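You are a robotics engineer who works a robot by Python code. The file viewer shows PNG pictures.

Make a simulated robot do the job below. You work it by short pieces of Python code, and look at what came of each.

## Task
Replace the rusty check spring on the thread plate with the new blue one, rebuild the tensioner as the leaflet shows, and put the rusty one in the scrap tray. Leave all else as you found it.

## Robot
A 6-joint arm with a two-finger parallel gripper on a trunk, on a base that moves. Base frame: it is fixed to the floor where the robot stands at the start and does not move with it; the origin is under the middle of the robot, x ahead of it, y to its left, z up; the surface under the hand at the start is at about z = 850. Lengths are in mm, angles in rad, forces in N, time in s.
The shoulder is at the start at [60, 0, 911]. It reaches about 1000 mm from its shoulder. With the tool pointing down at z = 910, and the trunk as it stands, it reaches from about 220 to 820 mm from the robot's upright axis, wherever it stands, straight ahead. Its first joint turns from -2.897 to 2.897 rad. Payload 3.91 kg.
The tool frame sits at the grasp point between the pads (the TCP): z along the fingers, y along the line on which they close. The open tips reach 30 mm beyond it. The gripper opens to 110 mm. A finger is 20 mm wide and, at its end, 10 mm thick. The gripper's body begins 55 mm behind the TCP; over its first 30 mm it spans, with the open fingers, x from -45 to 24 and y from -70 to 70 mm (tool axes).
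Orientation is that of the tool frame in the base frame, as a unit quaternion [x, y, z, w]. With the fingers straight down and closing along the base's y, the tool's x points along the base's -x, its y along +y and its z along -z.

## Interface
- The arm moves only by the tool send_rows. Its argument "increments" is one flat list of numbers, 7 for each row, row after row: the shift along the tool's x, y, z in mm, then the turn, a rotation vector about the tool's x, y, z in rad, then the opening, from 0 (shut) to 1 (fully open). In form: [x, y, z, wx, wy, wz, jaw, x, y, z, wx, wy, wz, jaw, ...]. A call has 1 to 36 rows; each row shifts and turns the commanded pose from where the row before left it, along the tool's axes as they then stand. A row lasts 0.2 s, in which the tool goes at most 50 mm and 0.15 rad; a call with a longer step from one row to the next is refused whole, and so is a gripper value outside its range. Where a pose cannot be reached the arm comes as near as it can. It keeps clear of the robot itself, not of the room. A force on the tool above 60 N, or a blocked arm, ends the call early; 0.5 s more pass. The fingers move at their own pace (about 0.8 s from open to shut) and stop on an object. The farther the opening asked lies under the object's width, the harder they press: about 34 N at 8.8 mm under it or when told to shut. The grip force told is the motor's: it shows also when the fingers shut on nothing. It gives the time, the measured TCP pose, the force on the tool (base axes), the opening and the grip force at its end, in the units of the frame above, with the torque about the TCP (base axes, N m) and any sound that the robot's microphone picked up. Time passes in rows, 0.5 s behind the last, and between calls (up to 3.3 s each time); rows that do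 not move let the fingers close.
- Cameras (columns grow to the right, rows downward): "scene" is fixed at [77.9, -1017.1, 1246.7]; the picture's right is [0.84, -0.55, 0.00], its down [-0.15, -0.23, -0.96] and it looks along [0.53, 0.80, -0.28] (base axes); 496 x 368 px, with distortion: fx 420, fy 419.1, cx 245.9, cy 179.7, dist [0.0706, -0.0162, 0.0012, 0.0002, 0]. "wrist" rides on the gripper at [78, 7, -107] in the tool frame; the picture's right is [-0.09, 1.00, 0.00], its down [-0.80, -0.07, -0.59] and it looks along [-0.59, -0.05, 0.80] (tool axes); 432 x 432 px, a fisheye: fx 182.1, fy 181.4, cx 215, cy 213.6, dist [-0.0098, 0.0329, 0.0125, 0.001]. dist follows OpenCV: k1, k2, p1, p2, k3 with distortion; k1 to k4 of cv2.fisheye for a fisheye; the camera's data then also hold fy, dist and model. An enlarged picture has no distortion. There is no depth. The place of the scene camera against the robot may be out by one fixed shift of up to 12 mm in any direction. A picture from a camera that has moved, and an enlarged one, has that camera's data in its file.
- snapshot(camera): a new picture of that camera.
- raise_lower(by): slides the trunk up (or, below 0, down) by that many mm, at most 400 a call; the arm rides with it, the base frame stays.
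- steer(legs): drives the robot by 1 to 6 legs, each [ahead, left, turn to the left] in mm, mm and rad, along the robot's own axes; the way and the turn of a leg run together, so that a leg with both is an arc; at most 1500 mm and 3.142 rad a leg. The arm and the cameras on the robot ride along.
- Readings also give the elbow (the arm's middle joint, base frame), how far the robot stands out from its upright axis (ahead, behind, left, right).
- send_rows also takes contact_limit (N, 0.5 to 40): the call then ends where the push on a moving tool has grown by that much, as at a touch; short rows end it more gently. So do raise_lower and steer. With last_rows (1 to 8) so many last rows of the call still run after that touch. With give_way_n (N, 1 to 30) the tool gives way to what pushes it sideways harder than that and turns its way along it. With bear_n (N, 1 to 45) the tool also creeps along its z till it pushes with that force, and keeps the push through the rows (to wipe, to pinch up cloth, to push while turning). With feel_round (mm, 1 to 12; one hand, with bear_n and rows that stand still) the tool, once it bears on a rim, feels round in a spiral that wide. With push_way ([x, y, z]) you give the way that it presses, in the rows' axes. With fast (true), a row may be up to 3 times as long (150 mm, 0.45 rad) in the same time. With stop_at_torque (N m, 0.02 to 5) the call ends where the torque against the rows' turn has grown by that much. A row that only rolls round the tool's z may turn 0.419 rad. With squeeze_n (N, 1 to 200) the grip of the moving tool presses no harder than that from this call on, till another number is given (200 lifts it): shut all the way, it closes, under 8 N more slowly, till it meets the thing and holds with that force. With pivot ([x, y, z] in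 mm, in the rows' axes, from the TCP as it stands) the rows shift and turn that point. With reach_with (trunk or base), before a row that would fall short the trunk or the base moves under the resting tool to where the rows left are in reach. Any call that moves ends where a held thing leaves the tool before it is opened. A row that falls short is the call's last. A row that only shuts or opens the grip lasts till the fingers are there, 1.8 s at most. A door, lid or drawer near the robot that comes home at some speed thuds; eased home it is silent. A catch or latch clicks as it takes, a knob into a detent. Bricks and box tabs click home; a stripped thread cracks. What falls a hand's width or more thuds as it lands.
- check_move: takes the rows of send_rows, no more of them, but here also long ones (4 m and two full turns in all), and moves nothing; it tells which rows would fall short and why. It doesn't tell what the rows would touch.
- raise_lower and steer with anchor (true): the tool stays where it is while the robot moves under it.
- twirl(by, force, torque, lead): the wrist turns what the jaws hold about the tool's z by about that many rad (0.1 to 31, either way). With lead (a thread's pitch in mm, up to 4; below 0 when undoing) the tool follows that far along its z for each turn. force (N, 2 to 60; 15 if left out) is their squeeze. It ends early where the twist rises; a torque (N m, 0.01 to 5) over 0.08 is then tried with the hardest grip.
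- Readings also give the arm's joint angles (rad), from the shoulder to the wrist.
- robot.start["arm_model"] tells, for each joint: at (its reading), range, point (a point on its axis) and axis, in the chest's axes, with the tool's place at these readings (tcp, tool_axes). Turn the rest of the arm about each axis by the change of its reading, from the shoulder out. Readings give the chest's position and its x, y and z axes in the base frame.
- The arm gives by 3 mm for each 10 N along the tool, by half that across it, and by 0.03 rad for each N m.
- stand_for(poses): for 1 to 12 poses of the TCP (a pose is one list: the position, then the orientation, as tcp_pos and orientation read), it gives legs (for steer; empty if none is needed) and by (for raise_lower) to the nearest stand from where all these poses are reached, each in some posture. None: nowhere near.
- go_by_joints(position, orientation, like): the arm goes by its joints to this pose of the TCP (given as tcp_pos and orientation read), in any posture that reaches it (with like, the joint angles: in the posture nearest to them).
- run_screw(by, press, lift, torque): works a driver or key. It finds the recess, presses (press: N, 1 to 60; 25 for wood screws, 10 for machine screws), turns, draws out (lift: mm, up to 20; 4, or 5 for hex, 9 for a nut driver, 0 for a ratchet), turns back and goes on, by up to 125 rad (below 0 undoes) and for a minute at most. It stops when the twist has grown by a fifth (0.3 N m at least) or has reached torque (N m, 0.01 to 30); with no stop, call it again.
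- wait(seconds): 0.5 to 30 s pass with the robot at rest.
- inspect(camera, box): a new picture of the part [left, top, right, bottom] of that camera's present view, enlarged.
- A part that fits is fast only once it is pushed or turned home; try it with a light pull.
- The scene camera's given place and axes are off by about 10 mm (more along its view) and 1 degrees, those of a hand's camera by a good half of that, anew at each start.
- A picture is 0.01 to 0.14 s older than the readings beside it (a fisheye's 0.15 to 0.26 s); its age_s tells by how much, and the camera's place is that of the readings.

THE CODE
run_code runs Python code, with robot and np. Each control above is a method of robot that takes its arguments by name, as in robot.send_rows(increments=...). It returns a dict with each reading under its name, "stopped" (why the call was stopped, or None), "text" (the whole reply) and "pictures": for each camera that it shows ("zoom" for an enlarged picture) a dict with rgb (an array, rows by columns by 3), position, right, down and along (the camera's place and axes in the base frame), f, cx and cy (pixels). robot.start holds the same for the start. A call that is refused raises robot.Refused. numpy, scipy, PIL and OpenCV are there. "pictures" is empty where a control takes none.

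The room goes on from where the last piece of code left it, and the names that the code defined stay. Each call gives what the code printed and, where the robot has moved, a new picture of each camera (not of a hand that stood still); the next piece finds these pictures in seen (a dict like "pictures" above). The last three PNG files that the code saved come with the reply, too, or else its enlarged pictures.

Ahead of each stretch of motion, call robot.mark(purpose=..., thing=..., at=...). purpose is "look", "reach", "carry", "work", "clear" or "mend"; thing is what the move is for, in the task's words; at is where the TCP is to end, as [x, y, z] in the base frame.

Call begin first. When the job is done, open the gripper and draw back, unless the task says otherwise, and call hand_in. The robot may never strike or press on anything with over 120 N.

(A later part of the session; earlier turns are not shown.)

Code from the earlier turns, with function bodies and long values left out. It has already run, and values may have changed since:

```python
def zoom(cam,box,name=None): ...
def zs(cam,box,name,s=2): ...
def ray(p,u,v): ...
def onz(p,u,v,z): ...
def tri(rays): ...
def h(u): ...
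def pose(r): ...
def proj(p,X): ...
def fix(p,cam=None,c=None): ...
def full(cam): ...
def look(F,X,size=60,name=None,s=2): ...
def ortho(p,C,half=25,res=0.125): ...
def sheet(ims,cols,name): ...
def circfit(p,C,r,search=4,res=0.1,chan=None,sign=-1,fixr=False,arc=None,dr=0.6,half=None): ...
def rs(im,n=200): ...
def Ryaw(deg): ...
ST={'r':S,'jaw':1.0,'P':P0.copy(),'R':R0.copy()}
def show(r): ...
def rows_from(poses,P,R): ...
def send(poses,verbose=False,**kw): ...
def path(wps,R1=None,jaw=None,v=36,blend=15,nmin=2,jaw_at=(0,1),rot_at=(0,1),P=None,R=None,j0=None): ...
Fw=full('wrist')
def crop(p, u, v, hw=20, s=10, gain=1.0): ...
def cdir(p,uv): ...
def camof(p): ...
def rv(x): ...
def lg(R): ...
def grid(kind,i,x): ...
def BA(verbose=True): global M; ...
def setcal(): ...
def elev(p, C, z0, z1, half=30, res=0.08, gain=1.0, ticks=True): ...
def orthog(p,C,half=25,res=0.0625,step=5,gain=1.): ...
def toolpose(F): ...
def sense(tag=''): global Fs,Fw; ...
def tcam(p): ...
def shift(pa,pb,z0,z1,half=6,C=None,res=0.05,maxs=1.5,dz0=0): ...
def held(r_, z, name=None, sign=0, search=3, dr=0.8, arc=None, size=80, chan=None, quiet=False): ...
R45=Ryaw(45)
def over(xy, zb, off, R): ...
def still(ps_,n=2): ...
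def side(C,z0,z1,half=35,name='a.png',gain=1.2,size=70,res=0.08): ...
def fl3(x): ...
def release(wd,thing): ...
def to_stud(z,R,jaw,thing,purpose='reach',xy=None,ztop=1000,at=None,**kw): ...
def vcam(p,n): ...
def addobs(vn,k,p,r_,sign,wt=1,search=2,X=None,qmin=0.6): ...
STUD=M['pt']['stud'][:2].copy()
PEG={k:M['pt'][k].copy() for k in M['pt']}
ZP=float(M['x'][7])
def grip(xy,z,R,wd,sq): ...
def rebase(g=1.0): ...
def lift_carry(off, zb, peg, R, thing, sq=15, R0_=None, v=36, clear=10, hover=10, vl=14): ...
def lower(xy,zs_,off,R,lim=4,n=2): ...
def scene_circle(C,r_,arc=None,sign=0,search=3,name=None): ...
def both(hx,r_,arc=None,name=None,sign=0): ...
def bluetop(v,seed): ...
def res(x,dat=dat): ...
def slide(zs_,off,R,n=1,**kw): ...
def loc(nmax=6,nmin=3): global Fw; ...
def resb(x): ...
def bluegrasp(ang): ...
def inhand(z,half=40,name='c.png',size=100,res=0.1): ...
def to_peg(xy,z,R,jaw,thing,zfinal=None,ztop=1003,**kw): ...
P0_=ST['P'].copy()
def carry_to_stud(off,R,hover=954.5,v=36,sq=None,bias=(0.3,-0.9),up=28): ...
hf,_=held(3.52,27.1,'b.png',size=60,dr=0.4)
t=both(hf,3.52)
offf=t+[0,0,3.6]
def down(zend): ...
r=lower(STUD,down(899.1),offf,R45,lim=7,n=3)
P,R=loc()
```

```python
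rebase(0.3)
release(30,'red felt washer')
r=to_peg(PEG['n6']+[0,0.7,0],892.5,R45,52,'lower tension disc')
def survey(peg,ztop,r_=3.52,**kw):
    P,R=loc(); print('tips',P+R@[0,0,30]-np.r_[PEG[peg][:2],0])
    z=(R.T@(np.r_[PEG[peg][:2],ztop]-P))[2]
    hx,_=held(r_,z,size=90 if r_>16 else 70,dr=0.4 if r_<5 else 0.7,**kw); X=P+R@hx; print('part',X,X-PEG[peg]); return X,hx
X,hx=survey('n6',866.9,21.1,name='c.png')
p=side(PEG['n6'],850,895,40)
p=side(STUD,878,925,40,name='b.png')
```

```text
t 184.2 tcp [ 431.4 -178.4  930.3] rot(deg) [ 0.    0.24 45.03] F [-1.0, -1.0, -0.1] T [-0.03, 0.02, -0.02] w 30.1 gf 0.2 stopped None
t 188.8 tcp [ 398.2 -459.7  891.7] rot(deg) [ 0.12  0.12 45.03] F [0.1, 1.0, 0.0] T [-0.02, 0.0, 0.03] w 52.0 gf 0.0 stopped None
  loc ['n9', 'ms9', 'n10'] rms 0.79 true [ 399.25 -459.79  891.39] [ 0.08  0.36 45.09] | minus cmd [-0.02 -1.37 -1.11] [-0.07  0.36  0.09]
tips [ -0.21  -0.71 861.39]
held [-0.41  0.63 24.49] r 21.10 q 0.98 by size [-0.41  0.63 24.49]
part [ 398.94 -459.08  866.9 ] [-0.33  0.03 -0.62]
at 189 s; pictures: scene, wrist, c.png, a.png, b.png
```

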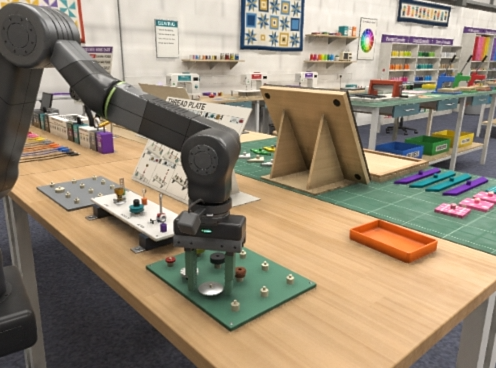

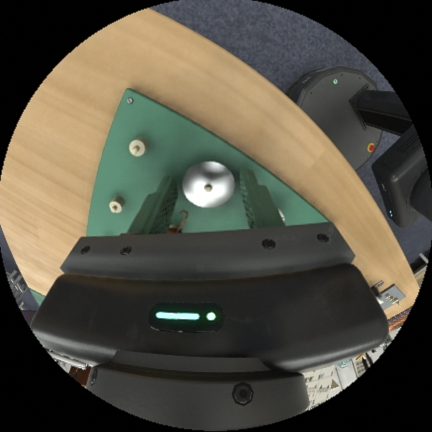

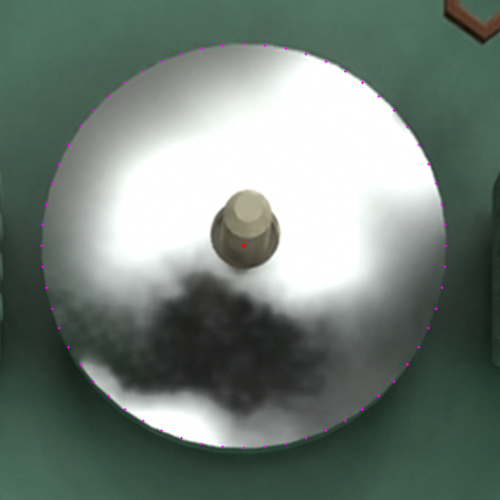

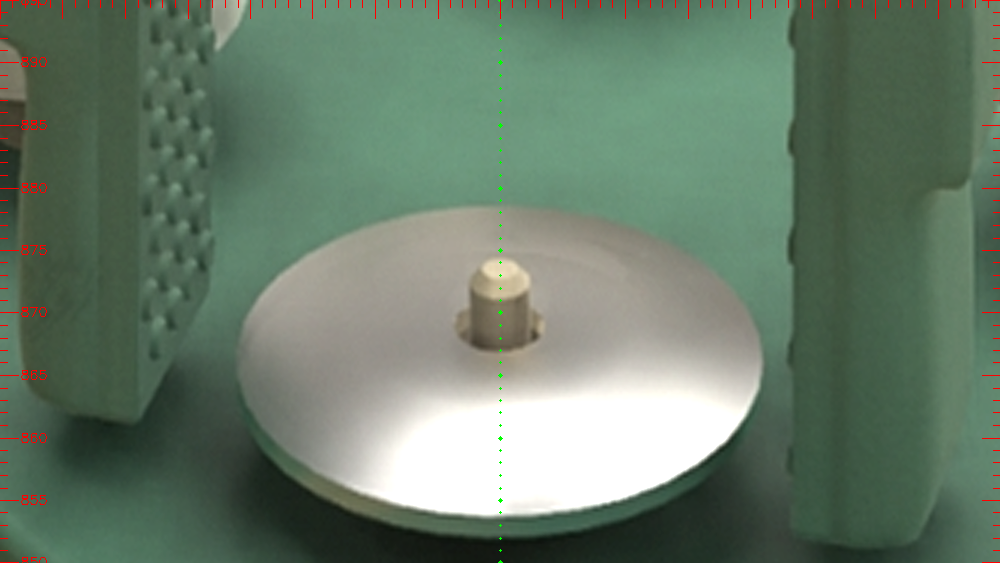

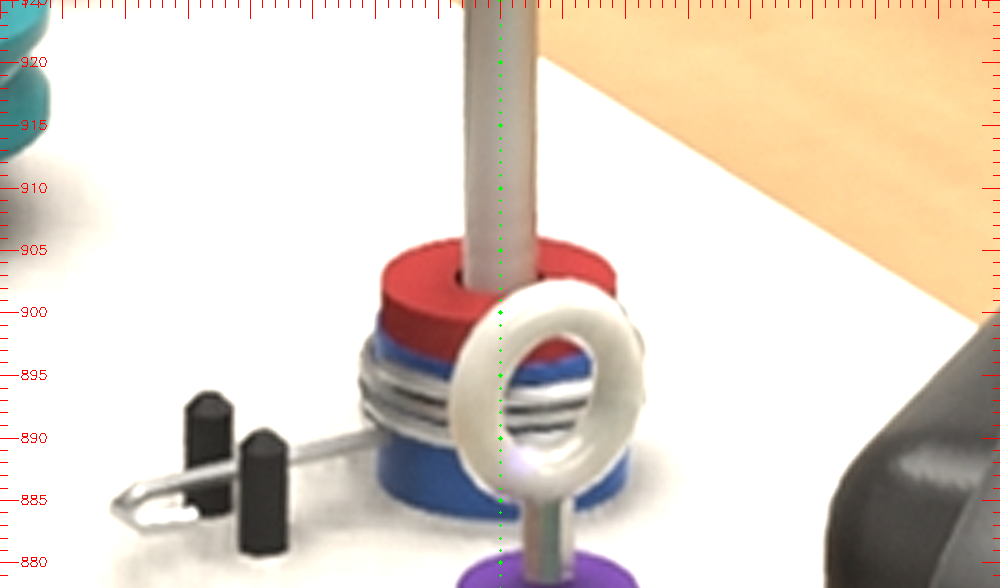

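```python
rebase(0.7)
r=grip(X,892,R45,42,7)
assert 39.5<r['grip_width']<43
offl=np.array([0,-0.1,24.5])
robot.mark(purpose='carry',thing='lower tension disc onto the main stud',at=fl3(over(STUD,902.8,offl,R45)))
r=carry_to_stud(offl,R45,hover=955,sq=15,up=34)
P,R=loc()
hx,_=held(3.52,23.2,'b.png',size=60,dr=0.4); t=both(hx,3.52,name='c.png')
hx2,_=held(21.1,t[2]+2.6,size=90)
print('bore',P+R@t-np.r_[STUD,0])
p=side(STUD,938,975,32,res=0.06,size=60)
```

```text
t 190.2 tcp [ 397.7 -460.1  892. ] rot(deg) [ 0.    0.   44.67] F [-0.8, 0.3, 1.7] T [0.01, 0.0, 0.0] w 41.2 gf 4.5 stopped None
t 194.3 tcp [ 432.  -177.1  980.8] rot(deg) [ 0.    0.   44.67] F [-0.1, 0.2, 0.3] T [-0.02, 0.0, -0.02] w 40.9 gf 12.9 stopped None
  loc ['cap', 'scr1', 'scr2', 'ms0', 'ms2', 'n5'] rms 1.52 true [ 431.91 -178.33  981.17] [ 0.09 -0.06 44.7 ] | minus cmd [-0.56  0.67  1.67] [ 0.1  -0.02 -0.3 ]
held [-0.24 -0.04 23.2 ] r 3.58 q 0.88 by size [ 0.8   0.13 21.21]
  both: world [ 432.21 -178.03  957.64] tool [-0.38 -0.02 23.53] gap 0.10 q 0.74
held [-0.52 -0.09 26.13] r 21.07 q 0.68 by size [-0.62 -0.11 26.32]
bore [ -0.03   0.13 957.64]
at 194 s; pictures: scene, wrist, b.png, c.png, a.png
```

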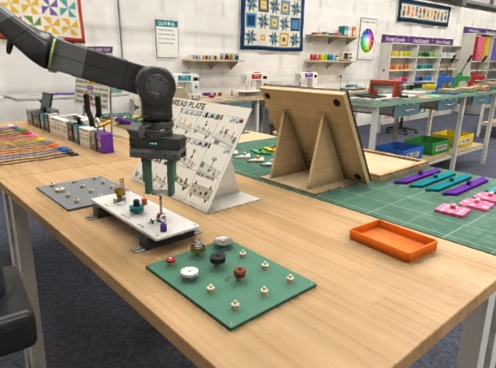

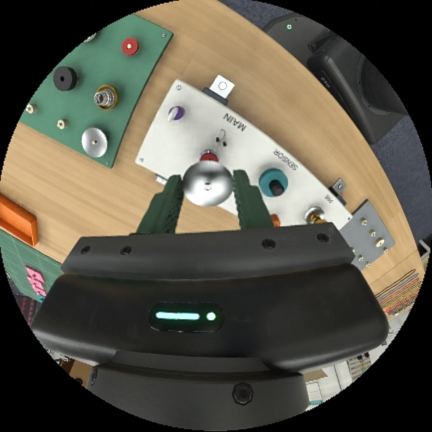

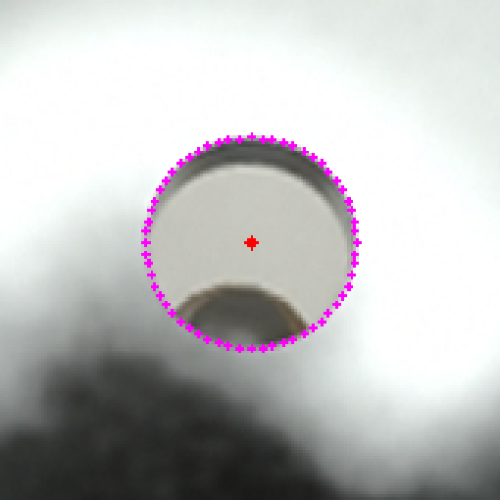

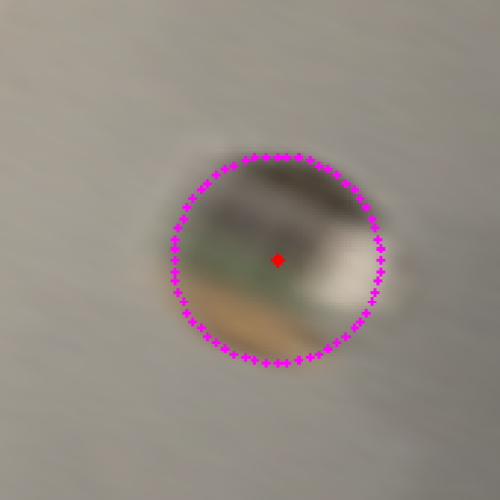

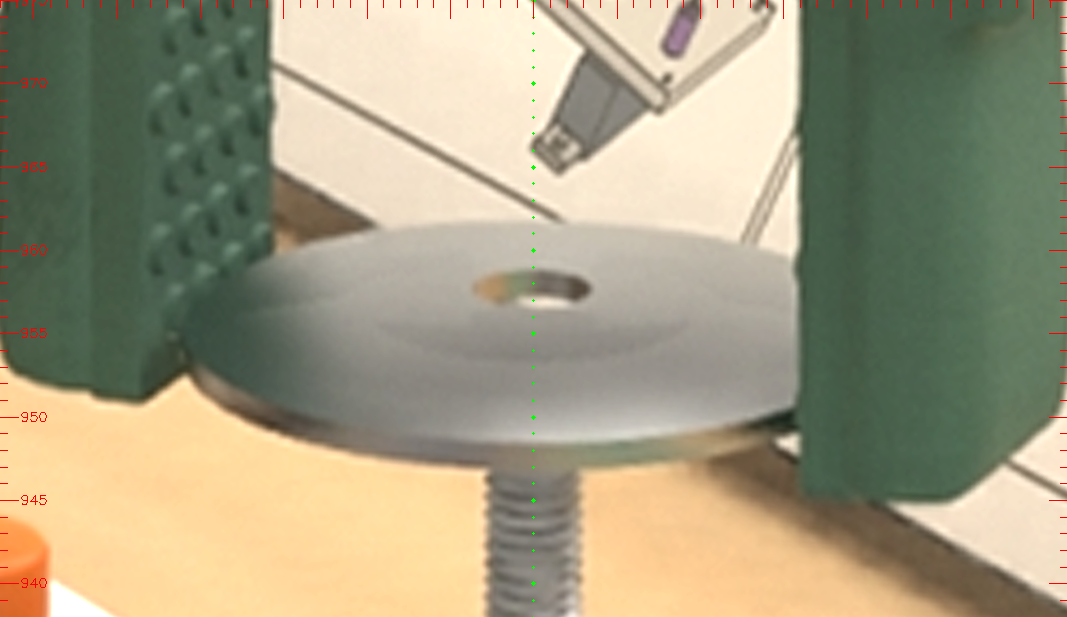

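```python
offl=t+[0,0,1.5]
rebase(0.8)
r=lower(STUD,down(902.9),offl,R45,lim=7,n=3)
P,R=loc(); print('bottom',P+R@offl-np.r_[STUD,0],r.get('mean force'))
p=side(STUD,878,958,35)
```

```text
t 197.9 tcp [ 431.4 -179.4  928.1] rot(deg) [ 0.   -0.24 45.03] F [-1.4, 1.4, 0.3] T [0.0, 0.04, 0.03] w 40.9 gf 13.5 stopped None
  loc ['scr1', 'scr2', 'ms2', 'n5'] rms 0.51 true [ 432.45 -178.63  927.88] [-0.07 -0.18 45.06] | minus cmd [ 0.5  -0.21 -0.04] [-0.   -0.19  0.06]
bottom [  0.58  -0.21 902.86] [-0.52, 0.76, 0.7]
at 198 s; pictures: scene, wrist, a.png
```

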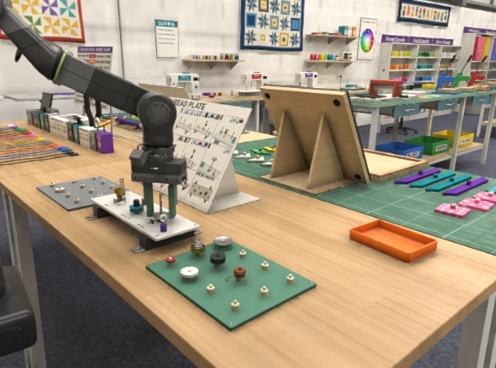

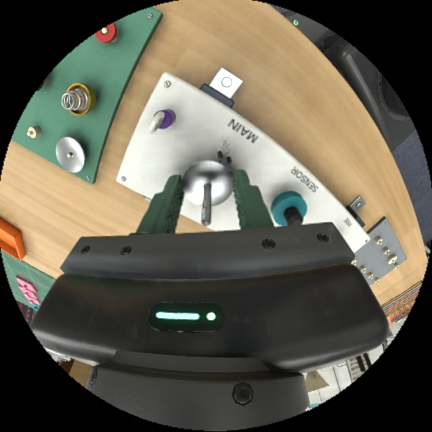

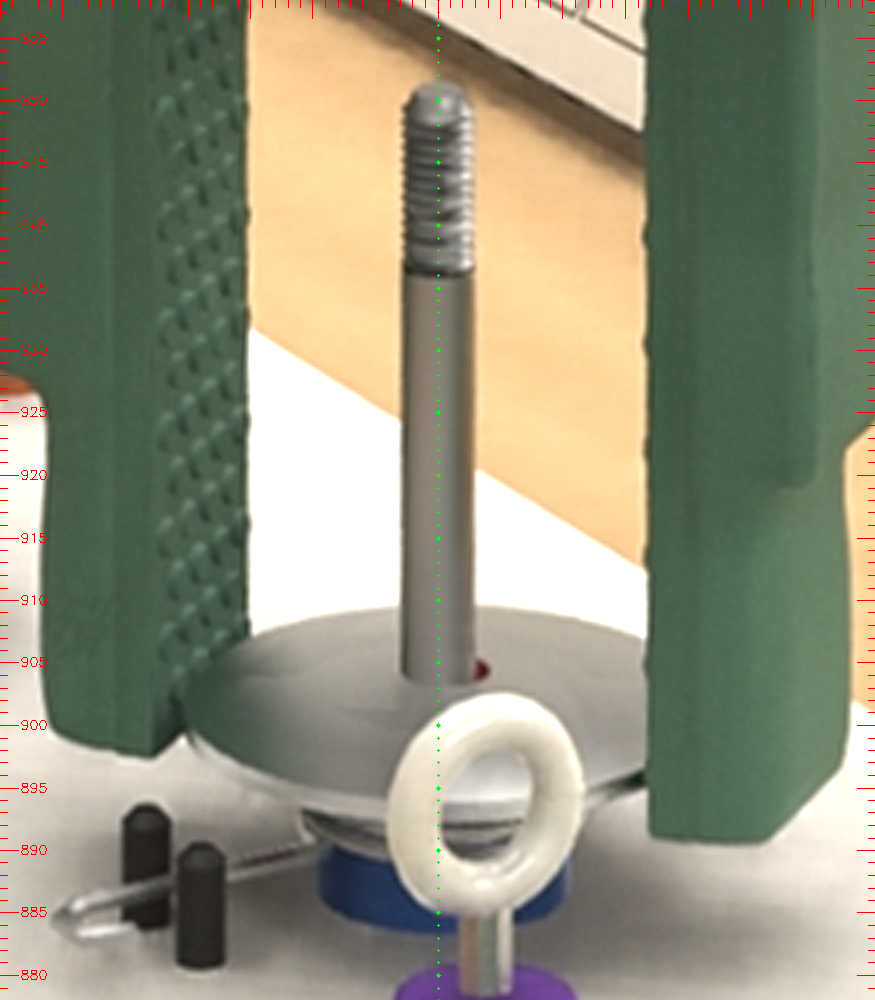

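```python
rebase(0.4)
release(52,'lower tension disc')
r=to_peg(PEG['n2']+[0,0.7,0],897.2,R45,52,'upper tension disc')
X,hx=survey('n2',871.0,21.1,name='c.png')
p=side(PEG['n2'],850,895,40)
p=side(STUD,878,925,40,name='b.png')
```

```text
t 198.7 tcp [ 431.1 -179.3  927.6] rot(deg) [ 0.   -0.24 45.03] F [0.6, -0.6, 0.3] T [0.02, 0.01, -0.01] w 51.7 gf 0.2 stopped None
t 202.3 tcp [ 509.9 -314.8  898.1] rot(deg) [ 0.   -0.24 45.03] F [0.0, -0.3, 0.2] T [0.0, -0.03, -0.01] w 51.7 gf 0.0 stopped None
  loc ['n5', 'scr1', 'ms0'] rms 0.45 true [ 511.41 -315.08  896.43] [-0.01 -0.18 44.99] | minus cmd [ 1.07 -0.03 -0.77] [ 0.05 -0.16 -0.01]
tips [  1.15   0.7  866.43]
held [ 0.42  0.41 25.43] r 21.19 q 0.99 by size [ 0.7   0.45 24.89]
part [ 510.9  -315.06  871.  ] [0.56 0.69 3.48]
at 202 s; pictures: scene, wrist, c.png, a.png, b.png
```

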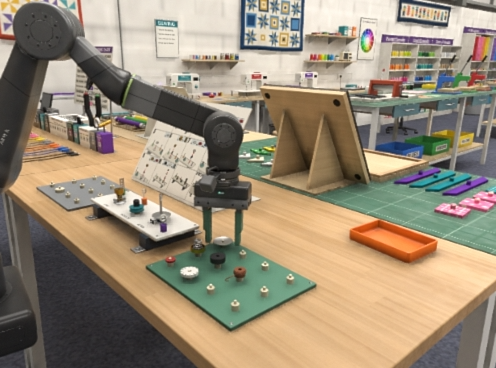

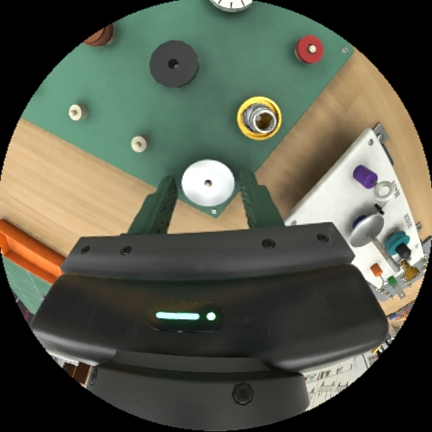

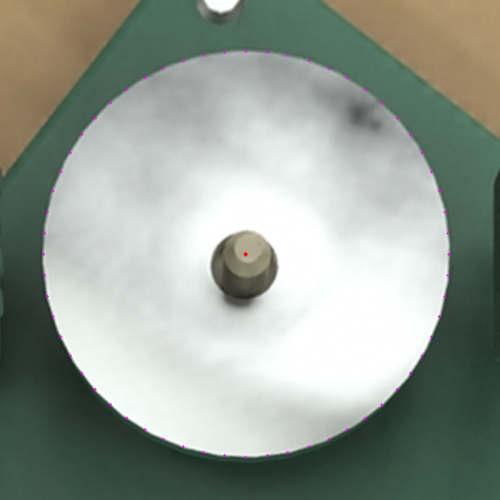

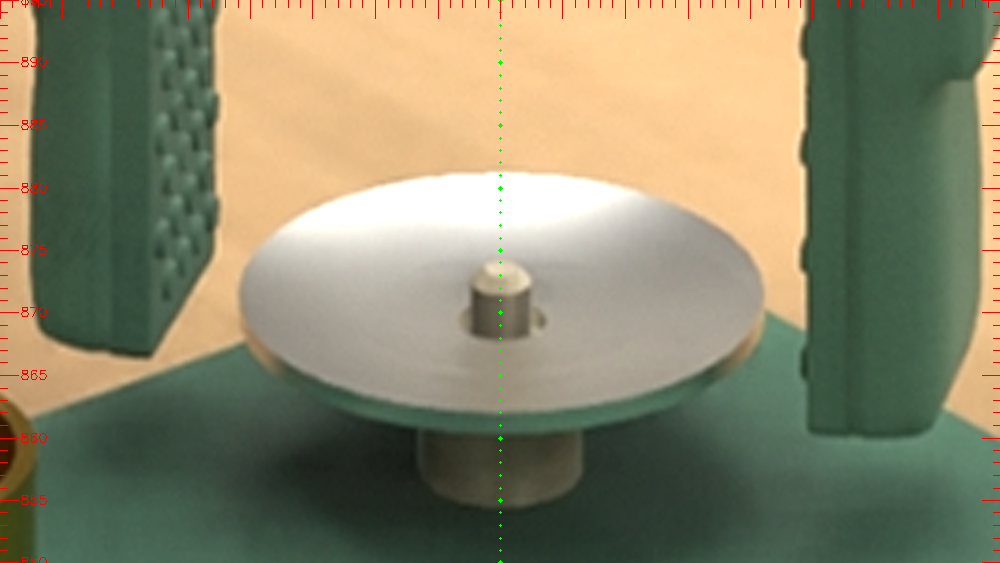

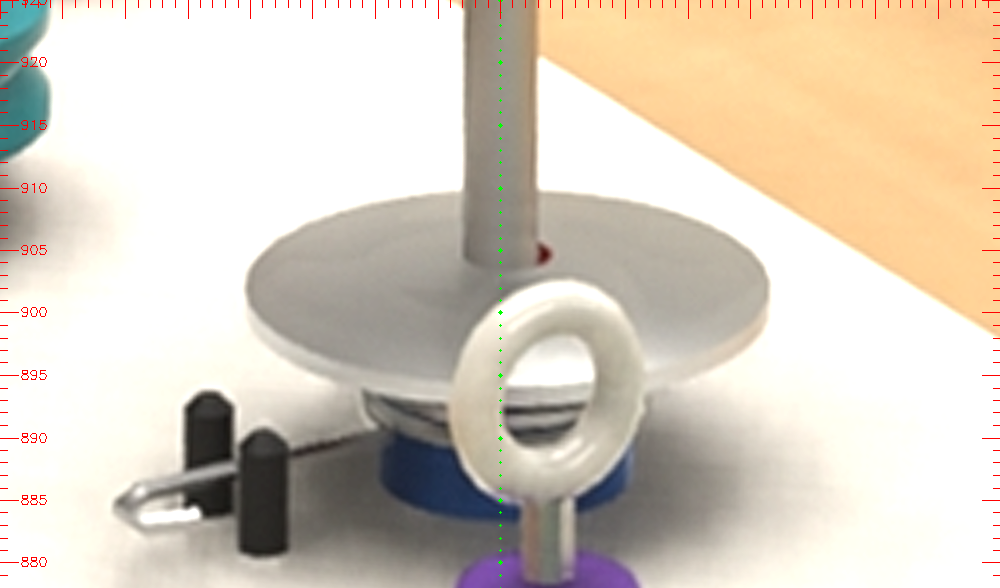

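```python
rebase(0.7)
r=grip(X-[0.2,0.2,0],897.2,R45,42,7)
assert 39.5<r['grip_width']<43
offu=np.array([0,-0.1,29.5])
robot.mark(purpose='carry',thing='upper tension disc onto the main stud',at=fl3(over(STUD,904.4,offu,R45)))
r=carry_to_stud(offu,R45,hover=954.5,sq=15,up=45,bias=(0.5,-0.4))
P,R=loc()
hx,_=held(3.56,28,'b.png',size=60,dr=0.4); t=both(hx,3.52,name='c.png')
hx2,_=held(21.1,t[2]-2.3,size=90)
print('bore',P+R@t-np.r_[STUD,0])
p=side(STUD,938,975,32,res=0.06,size=60)
```

```text
t 203.8 tcp [ 509.5 -315.3  898.2] rot(deg) [-0.12 -0.24 45.03] F [0.9, 0.7, 0.4] T [-0.03, -0.03, -0.01] w 40.9 gf 7.7 stopped None
t 207.3 tcp [ 432.5 -178.3  983.2] rot(deg) [-0.12 -0.24 45.03] F [0.0, 1.1, -0.1] T [-0.04, -0.03, -0.01] w 40.9 gf 13.2 stopped None
  loc ['cap', 'scr1', 'scr2', 'ms0', 'ms2', 'n5'] rms 1.14 true [ 432.24 -178.53  984.65] [-0.13 -0.25 45.03] | minus cmd [-0.43 -0.04  0.65] [-0.02 -0.27  0.03]
held [ 0.27  0.01 28.  ] r 3.56 q 0.90 by size [ 0.29  0.01 27.95]
  both: world [ 432.67 -178.51  955.83] tool [-0.23 -0.19 28.82] gap 0.29 q 0.78
held [-0.06 -0.19 26.52] r 21.24 q 0.62 by size [ 0.38 -0.12 25.67]
bore [  0.43  -0.34 955.83]
at 207 s; pictures: scene, wrist, b.png, c.png, a.png
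```

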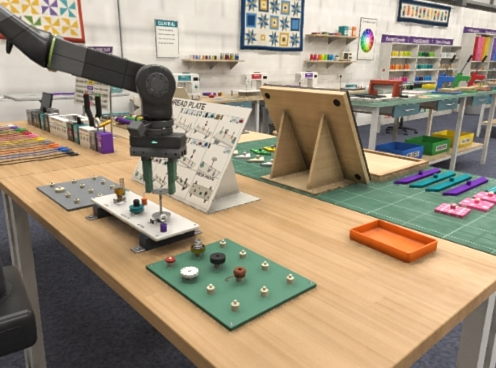

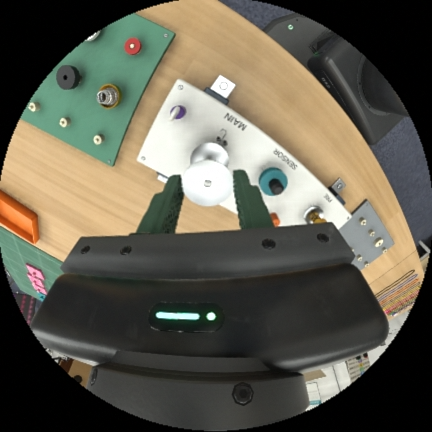

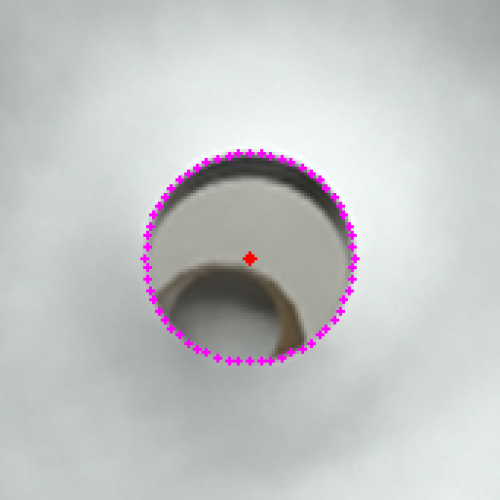

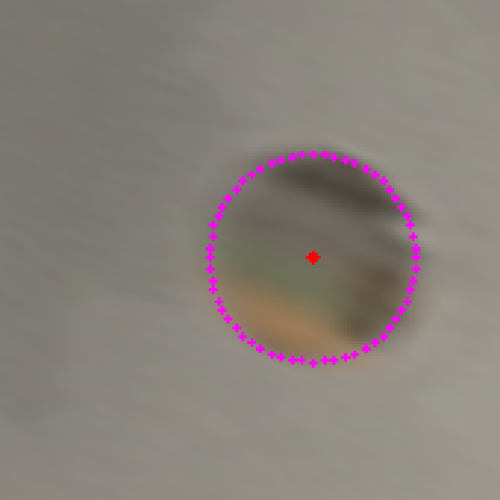

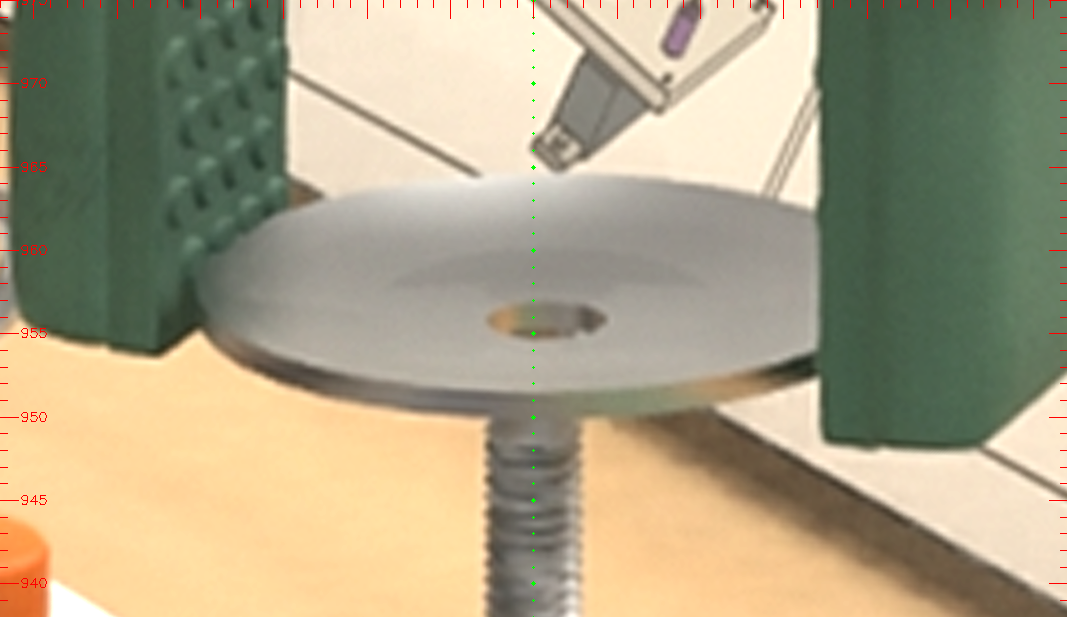

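```python
offu=t+[0,0,1.5]
rebase(0.8)
BIAS=np.array([-0.3,0.2])
r=lower(STUD+BIAS,down(904.2),offu,R45,lim=7,n=3)
P,R=loc(); print('bottom',P+R@offu-np.r_[STUD,0],r.get('mean force'))
p=side(STUD,878,958,35)
p=side(PEG['n0'],850,895,30,name='b.png')
```

```text
t 210.9 tcp [ 431.8 -176.8  934.2] rot(deg) [ 0.    0.12 45.03] F [0.6, -0.7, 0.5] T [-0.01, 0.0, -0.01] w 40.9 gf 12.8 stopped None
  loc ['scr1', 'scr2', 'ms0', 'ms2', 'n5'] rms 1.84 true [ 431.8  -177.56  934.22] [ 0.03  0.12 45.01] | minus cmd [ 0.15  0.44 -0.3 ] [-0.02  0.12  0.01]
bottom [ -0.21   0.63 903.9 ] [1.01, -0.25, 0.18]
at 211 s; pictures: scene, wrist, a.png, b.png
```

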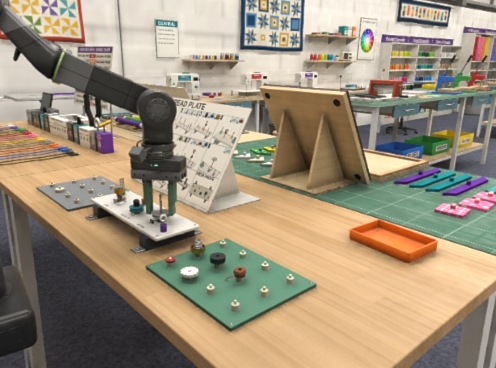

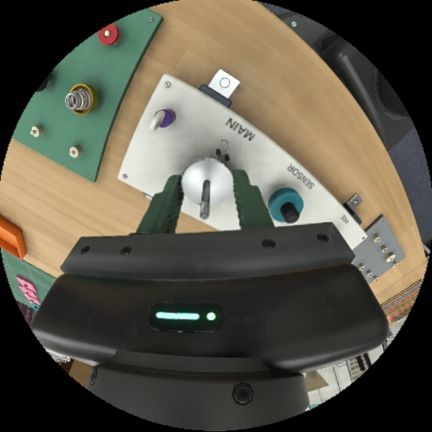

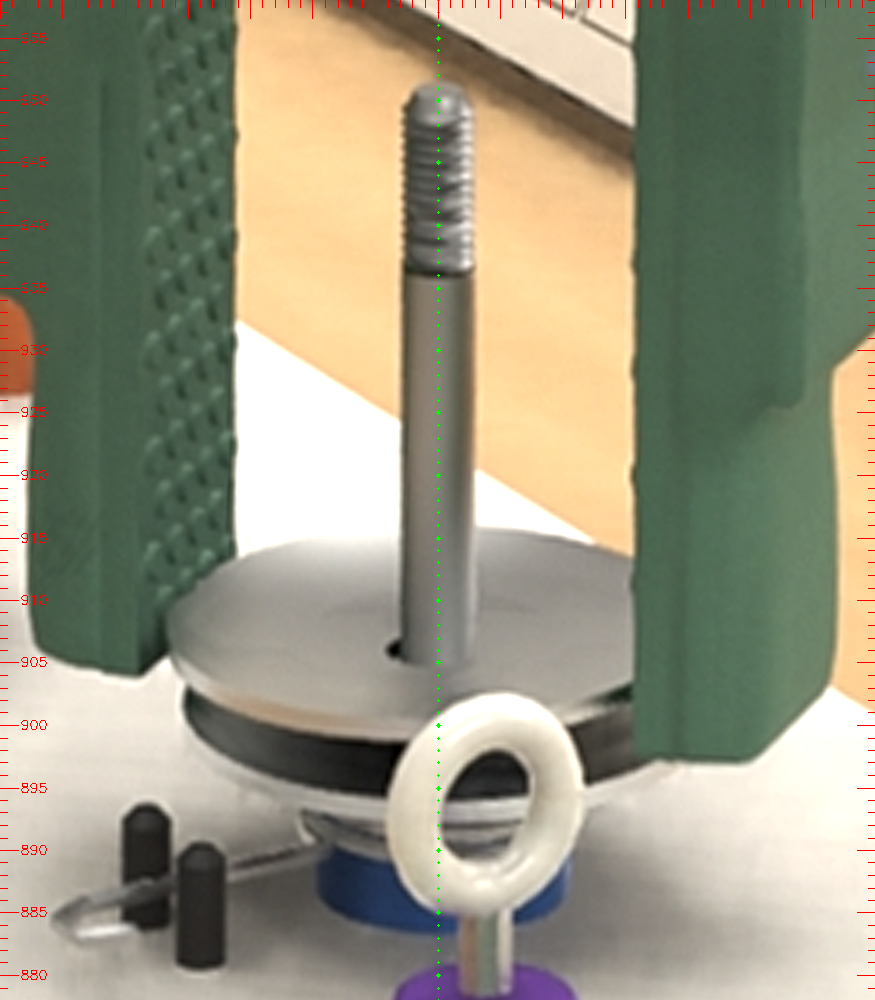

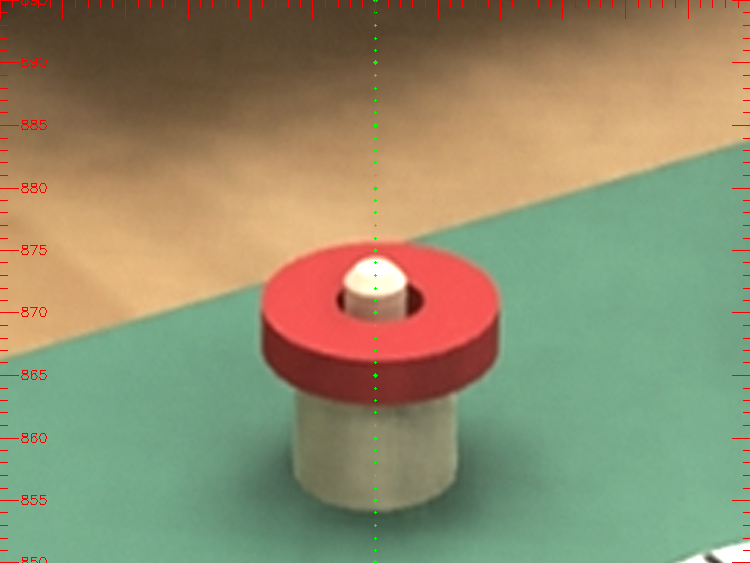

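```python
rebase(0.4)
release(52,'upper tension disc')
r=to_peg(PEG['n0']+[0.3,0.7,0],898.8,R45,30,'second red felt washer')
X,hx=survey('n0',871.1,9.55,name='c.png')
p=side(PEG['n0'],850,895,35)
```

```text
t 211.7 tcp [ 431.3 -177.8  933.6] rot(deg) [ 0.12  0.12 45.03] F [-0.2, 0.3, 0.8] T [0.0, 0.0, 0.04] w 51.6 gf 0.0 stopped None
t 215.3 tcp [ 383.1 -331.7  898.1] rot(deg) [ 0.24  0.12 45.03] F [0.1, -0.4, -0.1] T [0.04, 0.0, 0.03] w 28.6 gf 0.1 stopped None
  loc ['ms0', 'n10', 'n11', 'ms11'] rms 1.19 true [ 383.31 -331.59  897.21] [ 0.19  0.11 45.09] | minus cmd [-0.12 -0.39 -1.59] [0.13 0.17 0.09]
tips [  0.09   0.37 867.21]
held [ 0.53 -0.45 26.11] r 9.49 q 0.90 by size [ 0.14 -0.52 26.88]
part [ 383.18 -332.22  871.1 ] [ 0.06 -0.33  3.57]
at 215 s; pictures: scene, wrist, c.png, a.png
```

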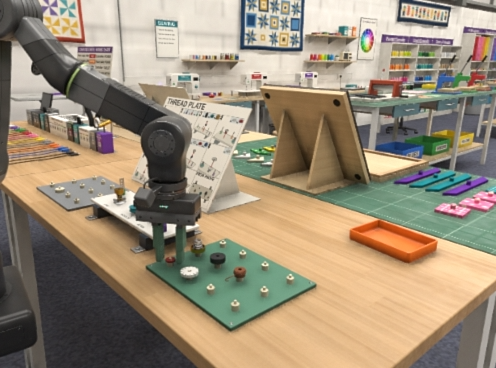

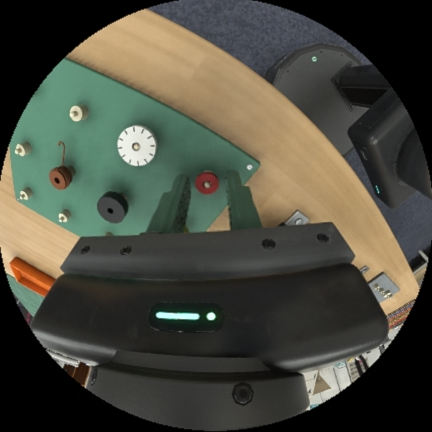

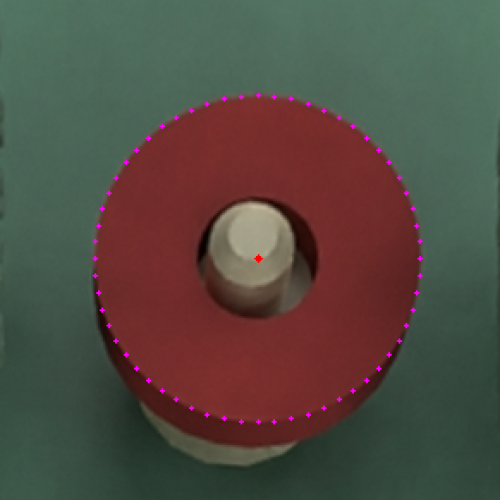

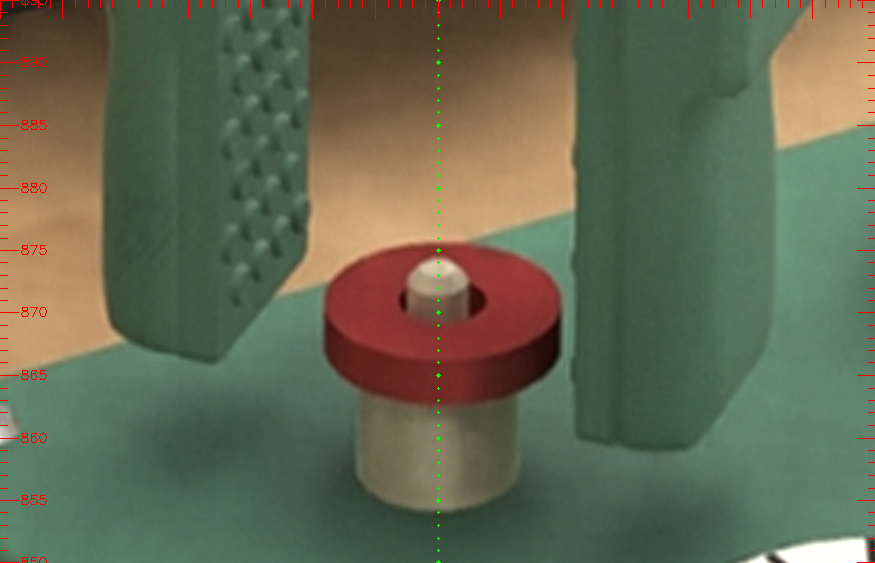

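```python
rebase(0.55)
r=grip(X,898.1,R45,19,7)
P,R=loc(); print('overlap',871.1-(P[2]-30))
assert 17<r['grip_width']<20 and 871.1-(P[2]-30)>2.0
offf=np.array([0,-0.1,P[2]-ZP])
robot.mark(purpose='carry',thing='second red felt washer onto the main stud',at=fl3(over(STUD,907.5,offf,R45)))
r=carry_to_stud(offf,R45,hover=954.5,sq=12,up=62,bias=(0.2,-0.5))
P,R=loc()
hx,_=held(3.52,offf[2]-3.6,'b.png',size=60,dr=0.4); t=both(hx,3.52)
print('bore',P+R@t-np.r_[STUD,0])
p=side(STUD,938,975,25,res=0.05,size=50)
```

```text
t 216.7 tcp [ 382.9 -331.9  898.1] rot(deg) [ 0.12 -0.24 45.03] F [-0.5, 0.3, 2.1] T [-0.04, -0.01, 0.0] w 18.6 gf 5.6 stopped None
  loc ['ms0', 'n10', 'n11', 'ms11'] rms 1.07 true [ 383.01 -332.07  898.2 ] [-0.05 -0.14 45.06] | minus cmd [-0.17  0.16  0.1 ] [ 0.   -0.14  0.06]
overlap 2.9036404087349865
t 219.6 tcp [ 435.1 -179.1  985.2] rot(deg) [-0.12  0.   45.03] F [-0.7, 0.5, 0.8] T [-0.01, 0.01, 0.02] w 18.2 gf 10.1 stopped None
  loc ['cap', 'scr1', 'scr2', 'ms0', 'ms2', 'n5'] rms 1.09 true [ 433.4  -178.99  985.63] [-0.07  0.12 45.05] | minus cmd [ 1.03 -0.4   0.46] [-0.11  0.09  0.05]
held [-0.06 -0.09 27.07] r 3.52 q 0.85 by size [-0.01 -0.08 26.99]
  both: world [ 433.66 -178.97  958.21] tool [-0.27 -0.17 27.42] gap 0.11 q 0.74
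bore [  1.42  -0.81 958.21]
at 220 s; pictures: scene, wrist, b.png, a.png
```

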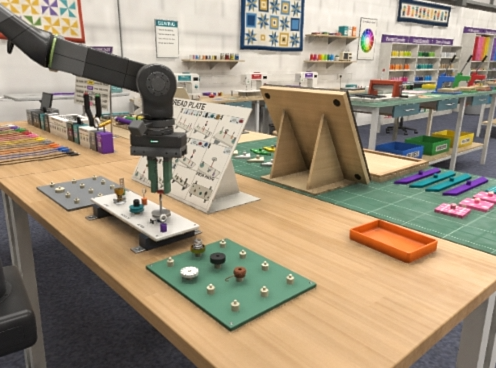

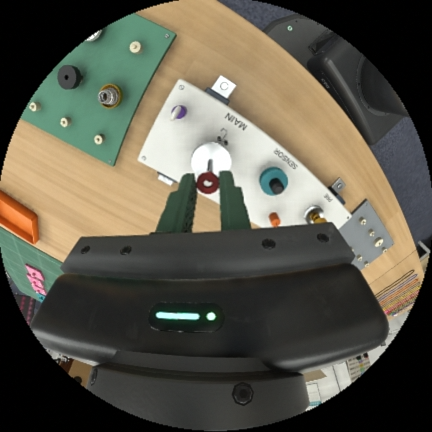

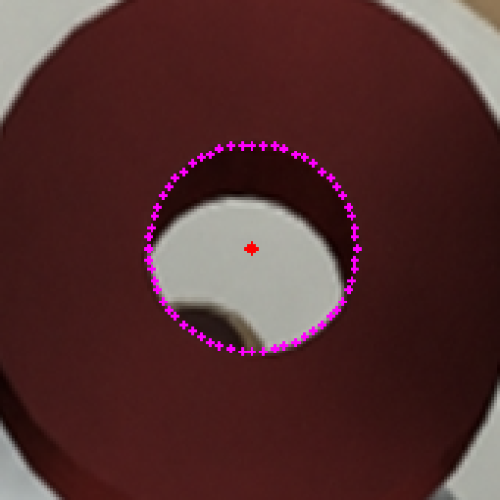

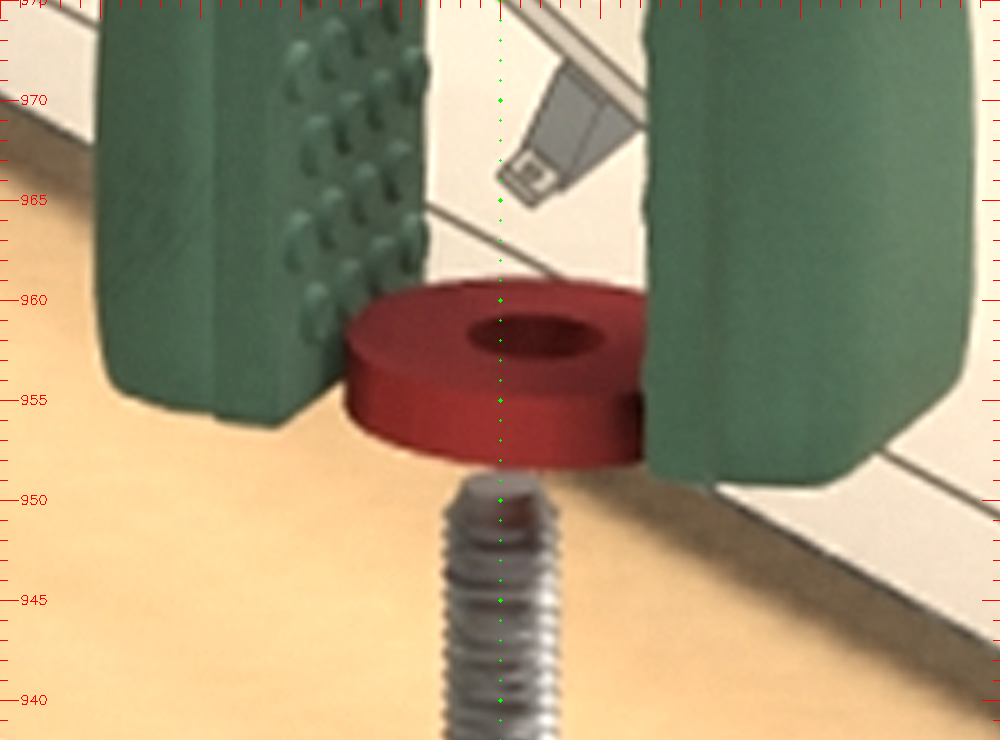

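```python
offf=t+[0,0,3.6]
rebase(0.8)
r=lower(STUD,[953.2],offf,R45,lim=5,n=3)
P,R=loc(); b=P+R@offf-np.r_[STUD,0]; print('bottom',b)
assert np.hypot(*b[:2])<1.0
rebase(0.6)
r=lower(STUD,[952.5]+down(907.8)[1:],offf,R45,lim=7,n=3)
P,R=loc(); print('bottom',P+R@offf-np.r_[STUD,0],'tips',P[2]-30,r.get('mean force'))
p=side(STUD,878,958,35)
```

```text
t 220.6 tcp [ 431.9 -178.1  984.5] rot(deg) [-0.12  0.   45.03] F [-0.2, -0.4, 0.5] T [-0.03, -0.01, 0.0] w 18.2 gf 10.4 stopped None
  loc ['cap', 'scr1', 'scr2', 'ms0', 'ms2', 'n5'] rms 1.46 true [ 431.69 -177.97  984.3 ] [-0.07  0.12 45.07] | minus cmd [-0.24  0.27  0.08] [-0.11  0.08  0.07]
bottom [ -0.29   0.21 953.28]
time_s: 222.7
tcp_pos: [431.4, -177.7, 966.6]
orientation: [-0.383, 0.924, -0.001, 0.0]
contact_force: [0.5, -0.4, 0.6]
torque: [-0.02, -0.04, -0.01]
grip_width: 18.2
grasp_force: 10.3
joint angles: [0.286, 0.305, 0.0, 1.597, -0.002, 1.239, -1.072]
elbow: [138.0, -23.1, 1338.5]
joints allow a turn about the tool's z of: [4.014, -1.92]
trunk travel left (down, up): [-326.0, 214.0]
robot x, y, heading: [1.2, 3.3, -0.001]
stands out: [498.0, 280.0, 280.0, 280.0]
chest position: [1.1, -1.3, 911.0]
chest axes: [[1.0, 0.0, -0.0007], [0.0, 1.0, 0.0005], [0.0007, -0.0005, 1.0]]
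stopped in row 8: the force on the tool changed by as much as was asked; the commanded pose now lies on the row's line, as far along as the tool got
t 222.7 tcp [ 431.4 -177.7  966.6] rot(deg) [-0.12  0.   45.03] F [0.5, -0.4, 0.6] T [-0.02, -0.04, -0.01] w 18.2 gf 10.3 stopped stopped in row 8: the force on the tool changed by as much as was asked; the commanded pose now lies on the row's line, as far along as the tool got
  loc ['scr1', 'cap', 'scr2', 'ms0', 'ms2', 'n5'] rms 1.81 true [ 431.54 -177.72  966.62] [-0.08  0.06 45.05] | minus cmd [ 0.14 -0.02  0.02] [0.01 0.07 0.02]
bottom [ -0.41   0.47 935.6 ] tips 936.6205863750312 None
at 223 s; pictures: scene, wrist, a.png
```

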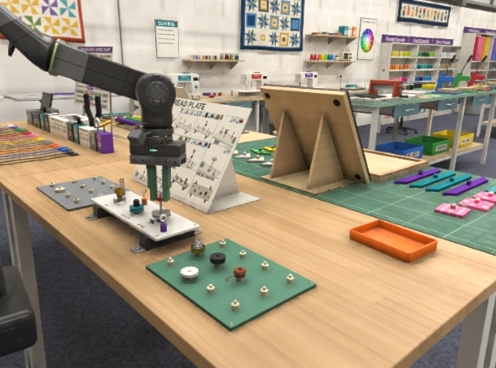

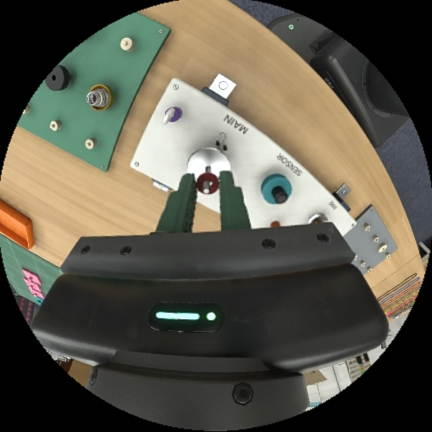

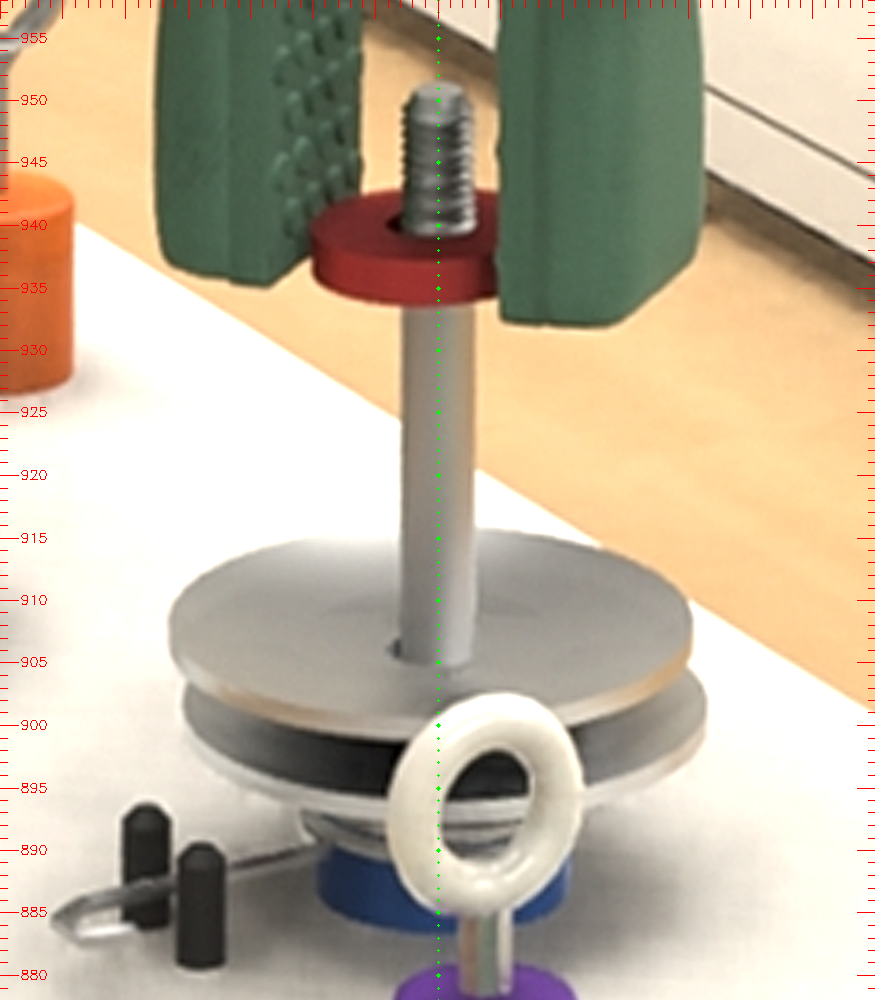

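```python
hx,_=held(9.53,26.4,'b.png',size=60,dr=0.5); t2=both(hx,9.5)
print('felt vs stud',P+R@t2-np.r_[STUD,0])
p=side(STUD,928,955,18,res=0.04,size=40,name='c.png',gain=1.6)
```

```text
held [ 0.1  -0.09 26.4 ] r 9.61 q 0.45 by size [ 0.64 -0.01 25.36]
  both: world [ 431.54 -177.95  940.35] tool [ 0.13 -0.15 26.27] gap 0.15 q 0.22
felt vs stud [ -0.7    0.21 940.35]
at 223 s; pictures: b.png, c.png
```

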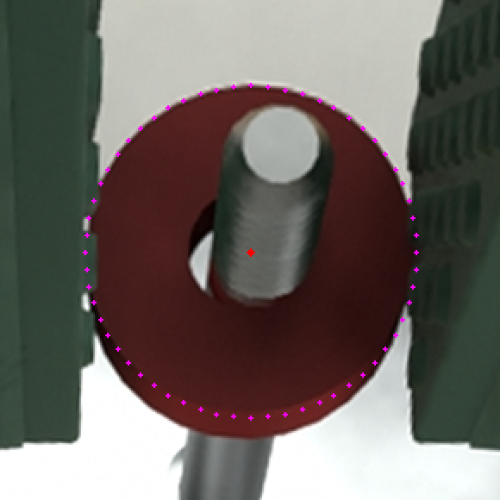

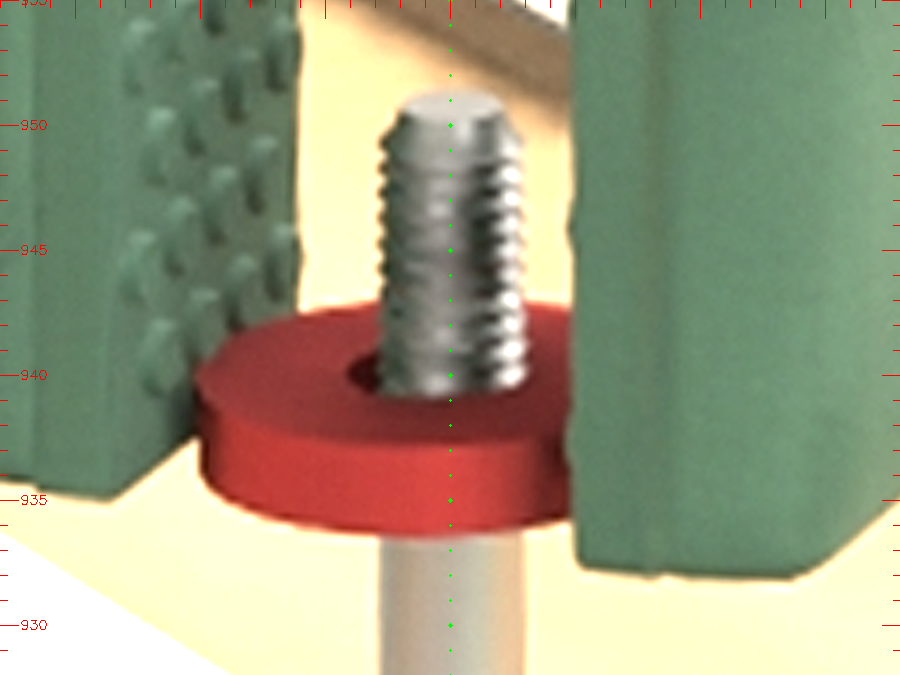

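```python
offf=np.array([0.05,-0.12,29.9])
rebase(1.0)
r=lower(STUD,[937.3,936.5,934,929,924,919,914,911,909.5,909.0],offf,R45,lim=6,n=3)
P,R=loc(); print('bottom',P+R@offf-np.r_[STUD,0],'tips',P[2]-30,r.get('mean force'))
p=side(STUD,878,958,35)
```

```text
t 225.4 tcp [ 432.4 -177.6  939.4] rot(deg) [-0.12  0.   45.03] F [-0.9, 0.7, 0.1] T [0.04, 0.0, -0.01] w 18.2 gf 9.1 stopped None
  loc ['scr1', 'scr2', 'ms0', 'ms2', 'n5'] rms 1.97 true [ 432.5  -178.09  939.61] [ 0.02  0.09 45.08] | minus cmd [ 0.31 -0.04  0.71] [-0.01  0.09  0.08]
bottom [  0.26  -0.05 909.71] tips 909.6133608780544 [0.14, -0.21, -0.26]
at 225 s; pictures: scene, wrist, a.png
```

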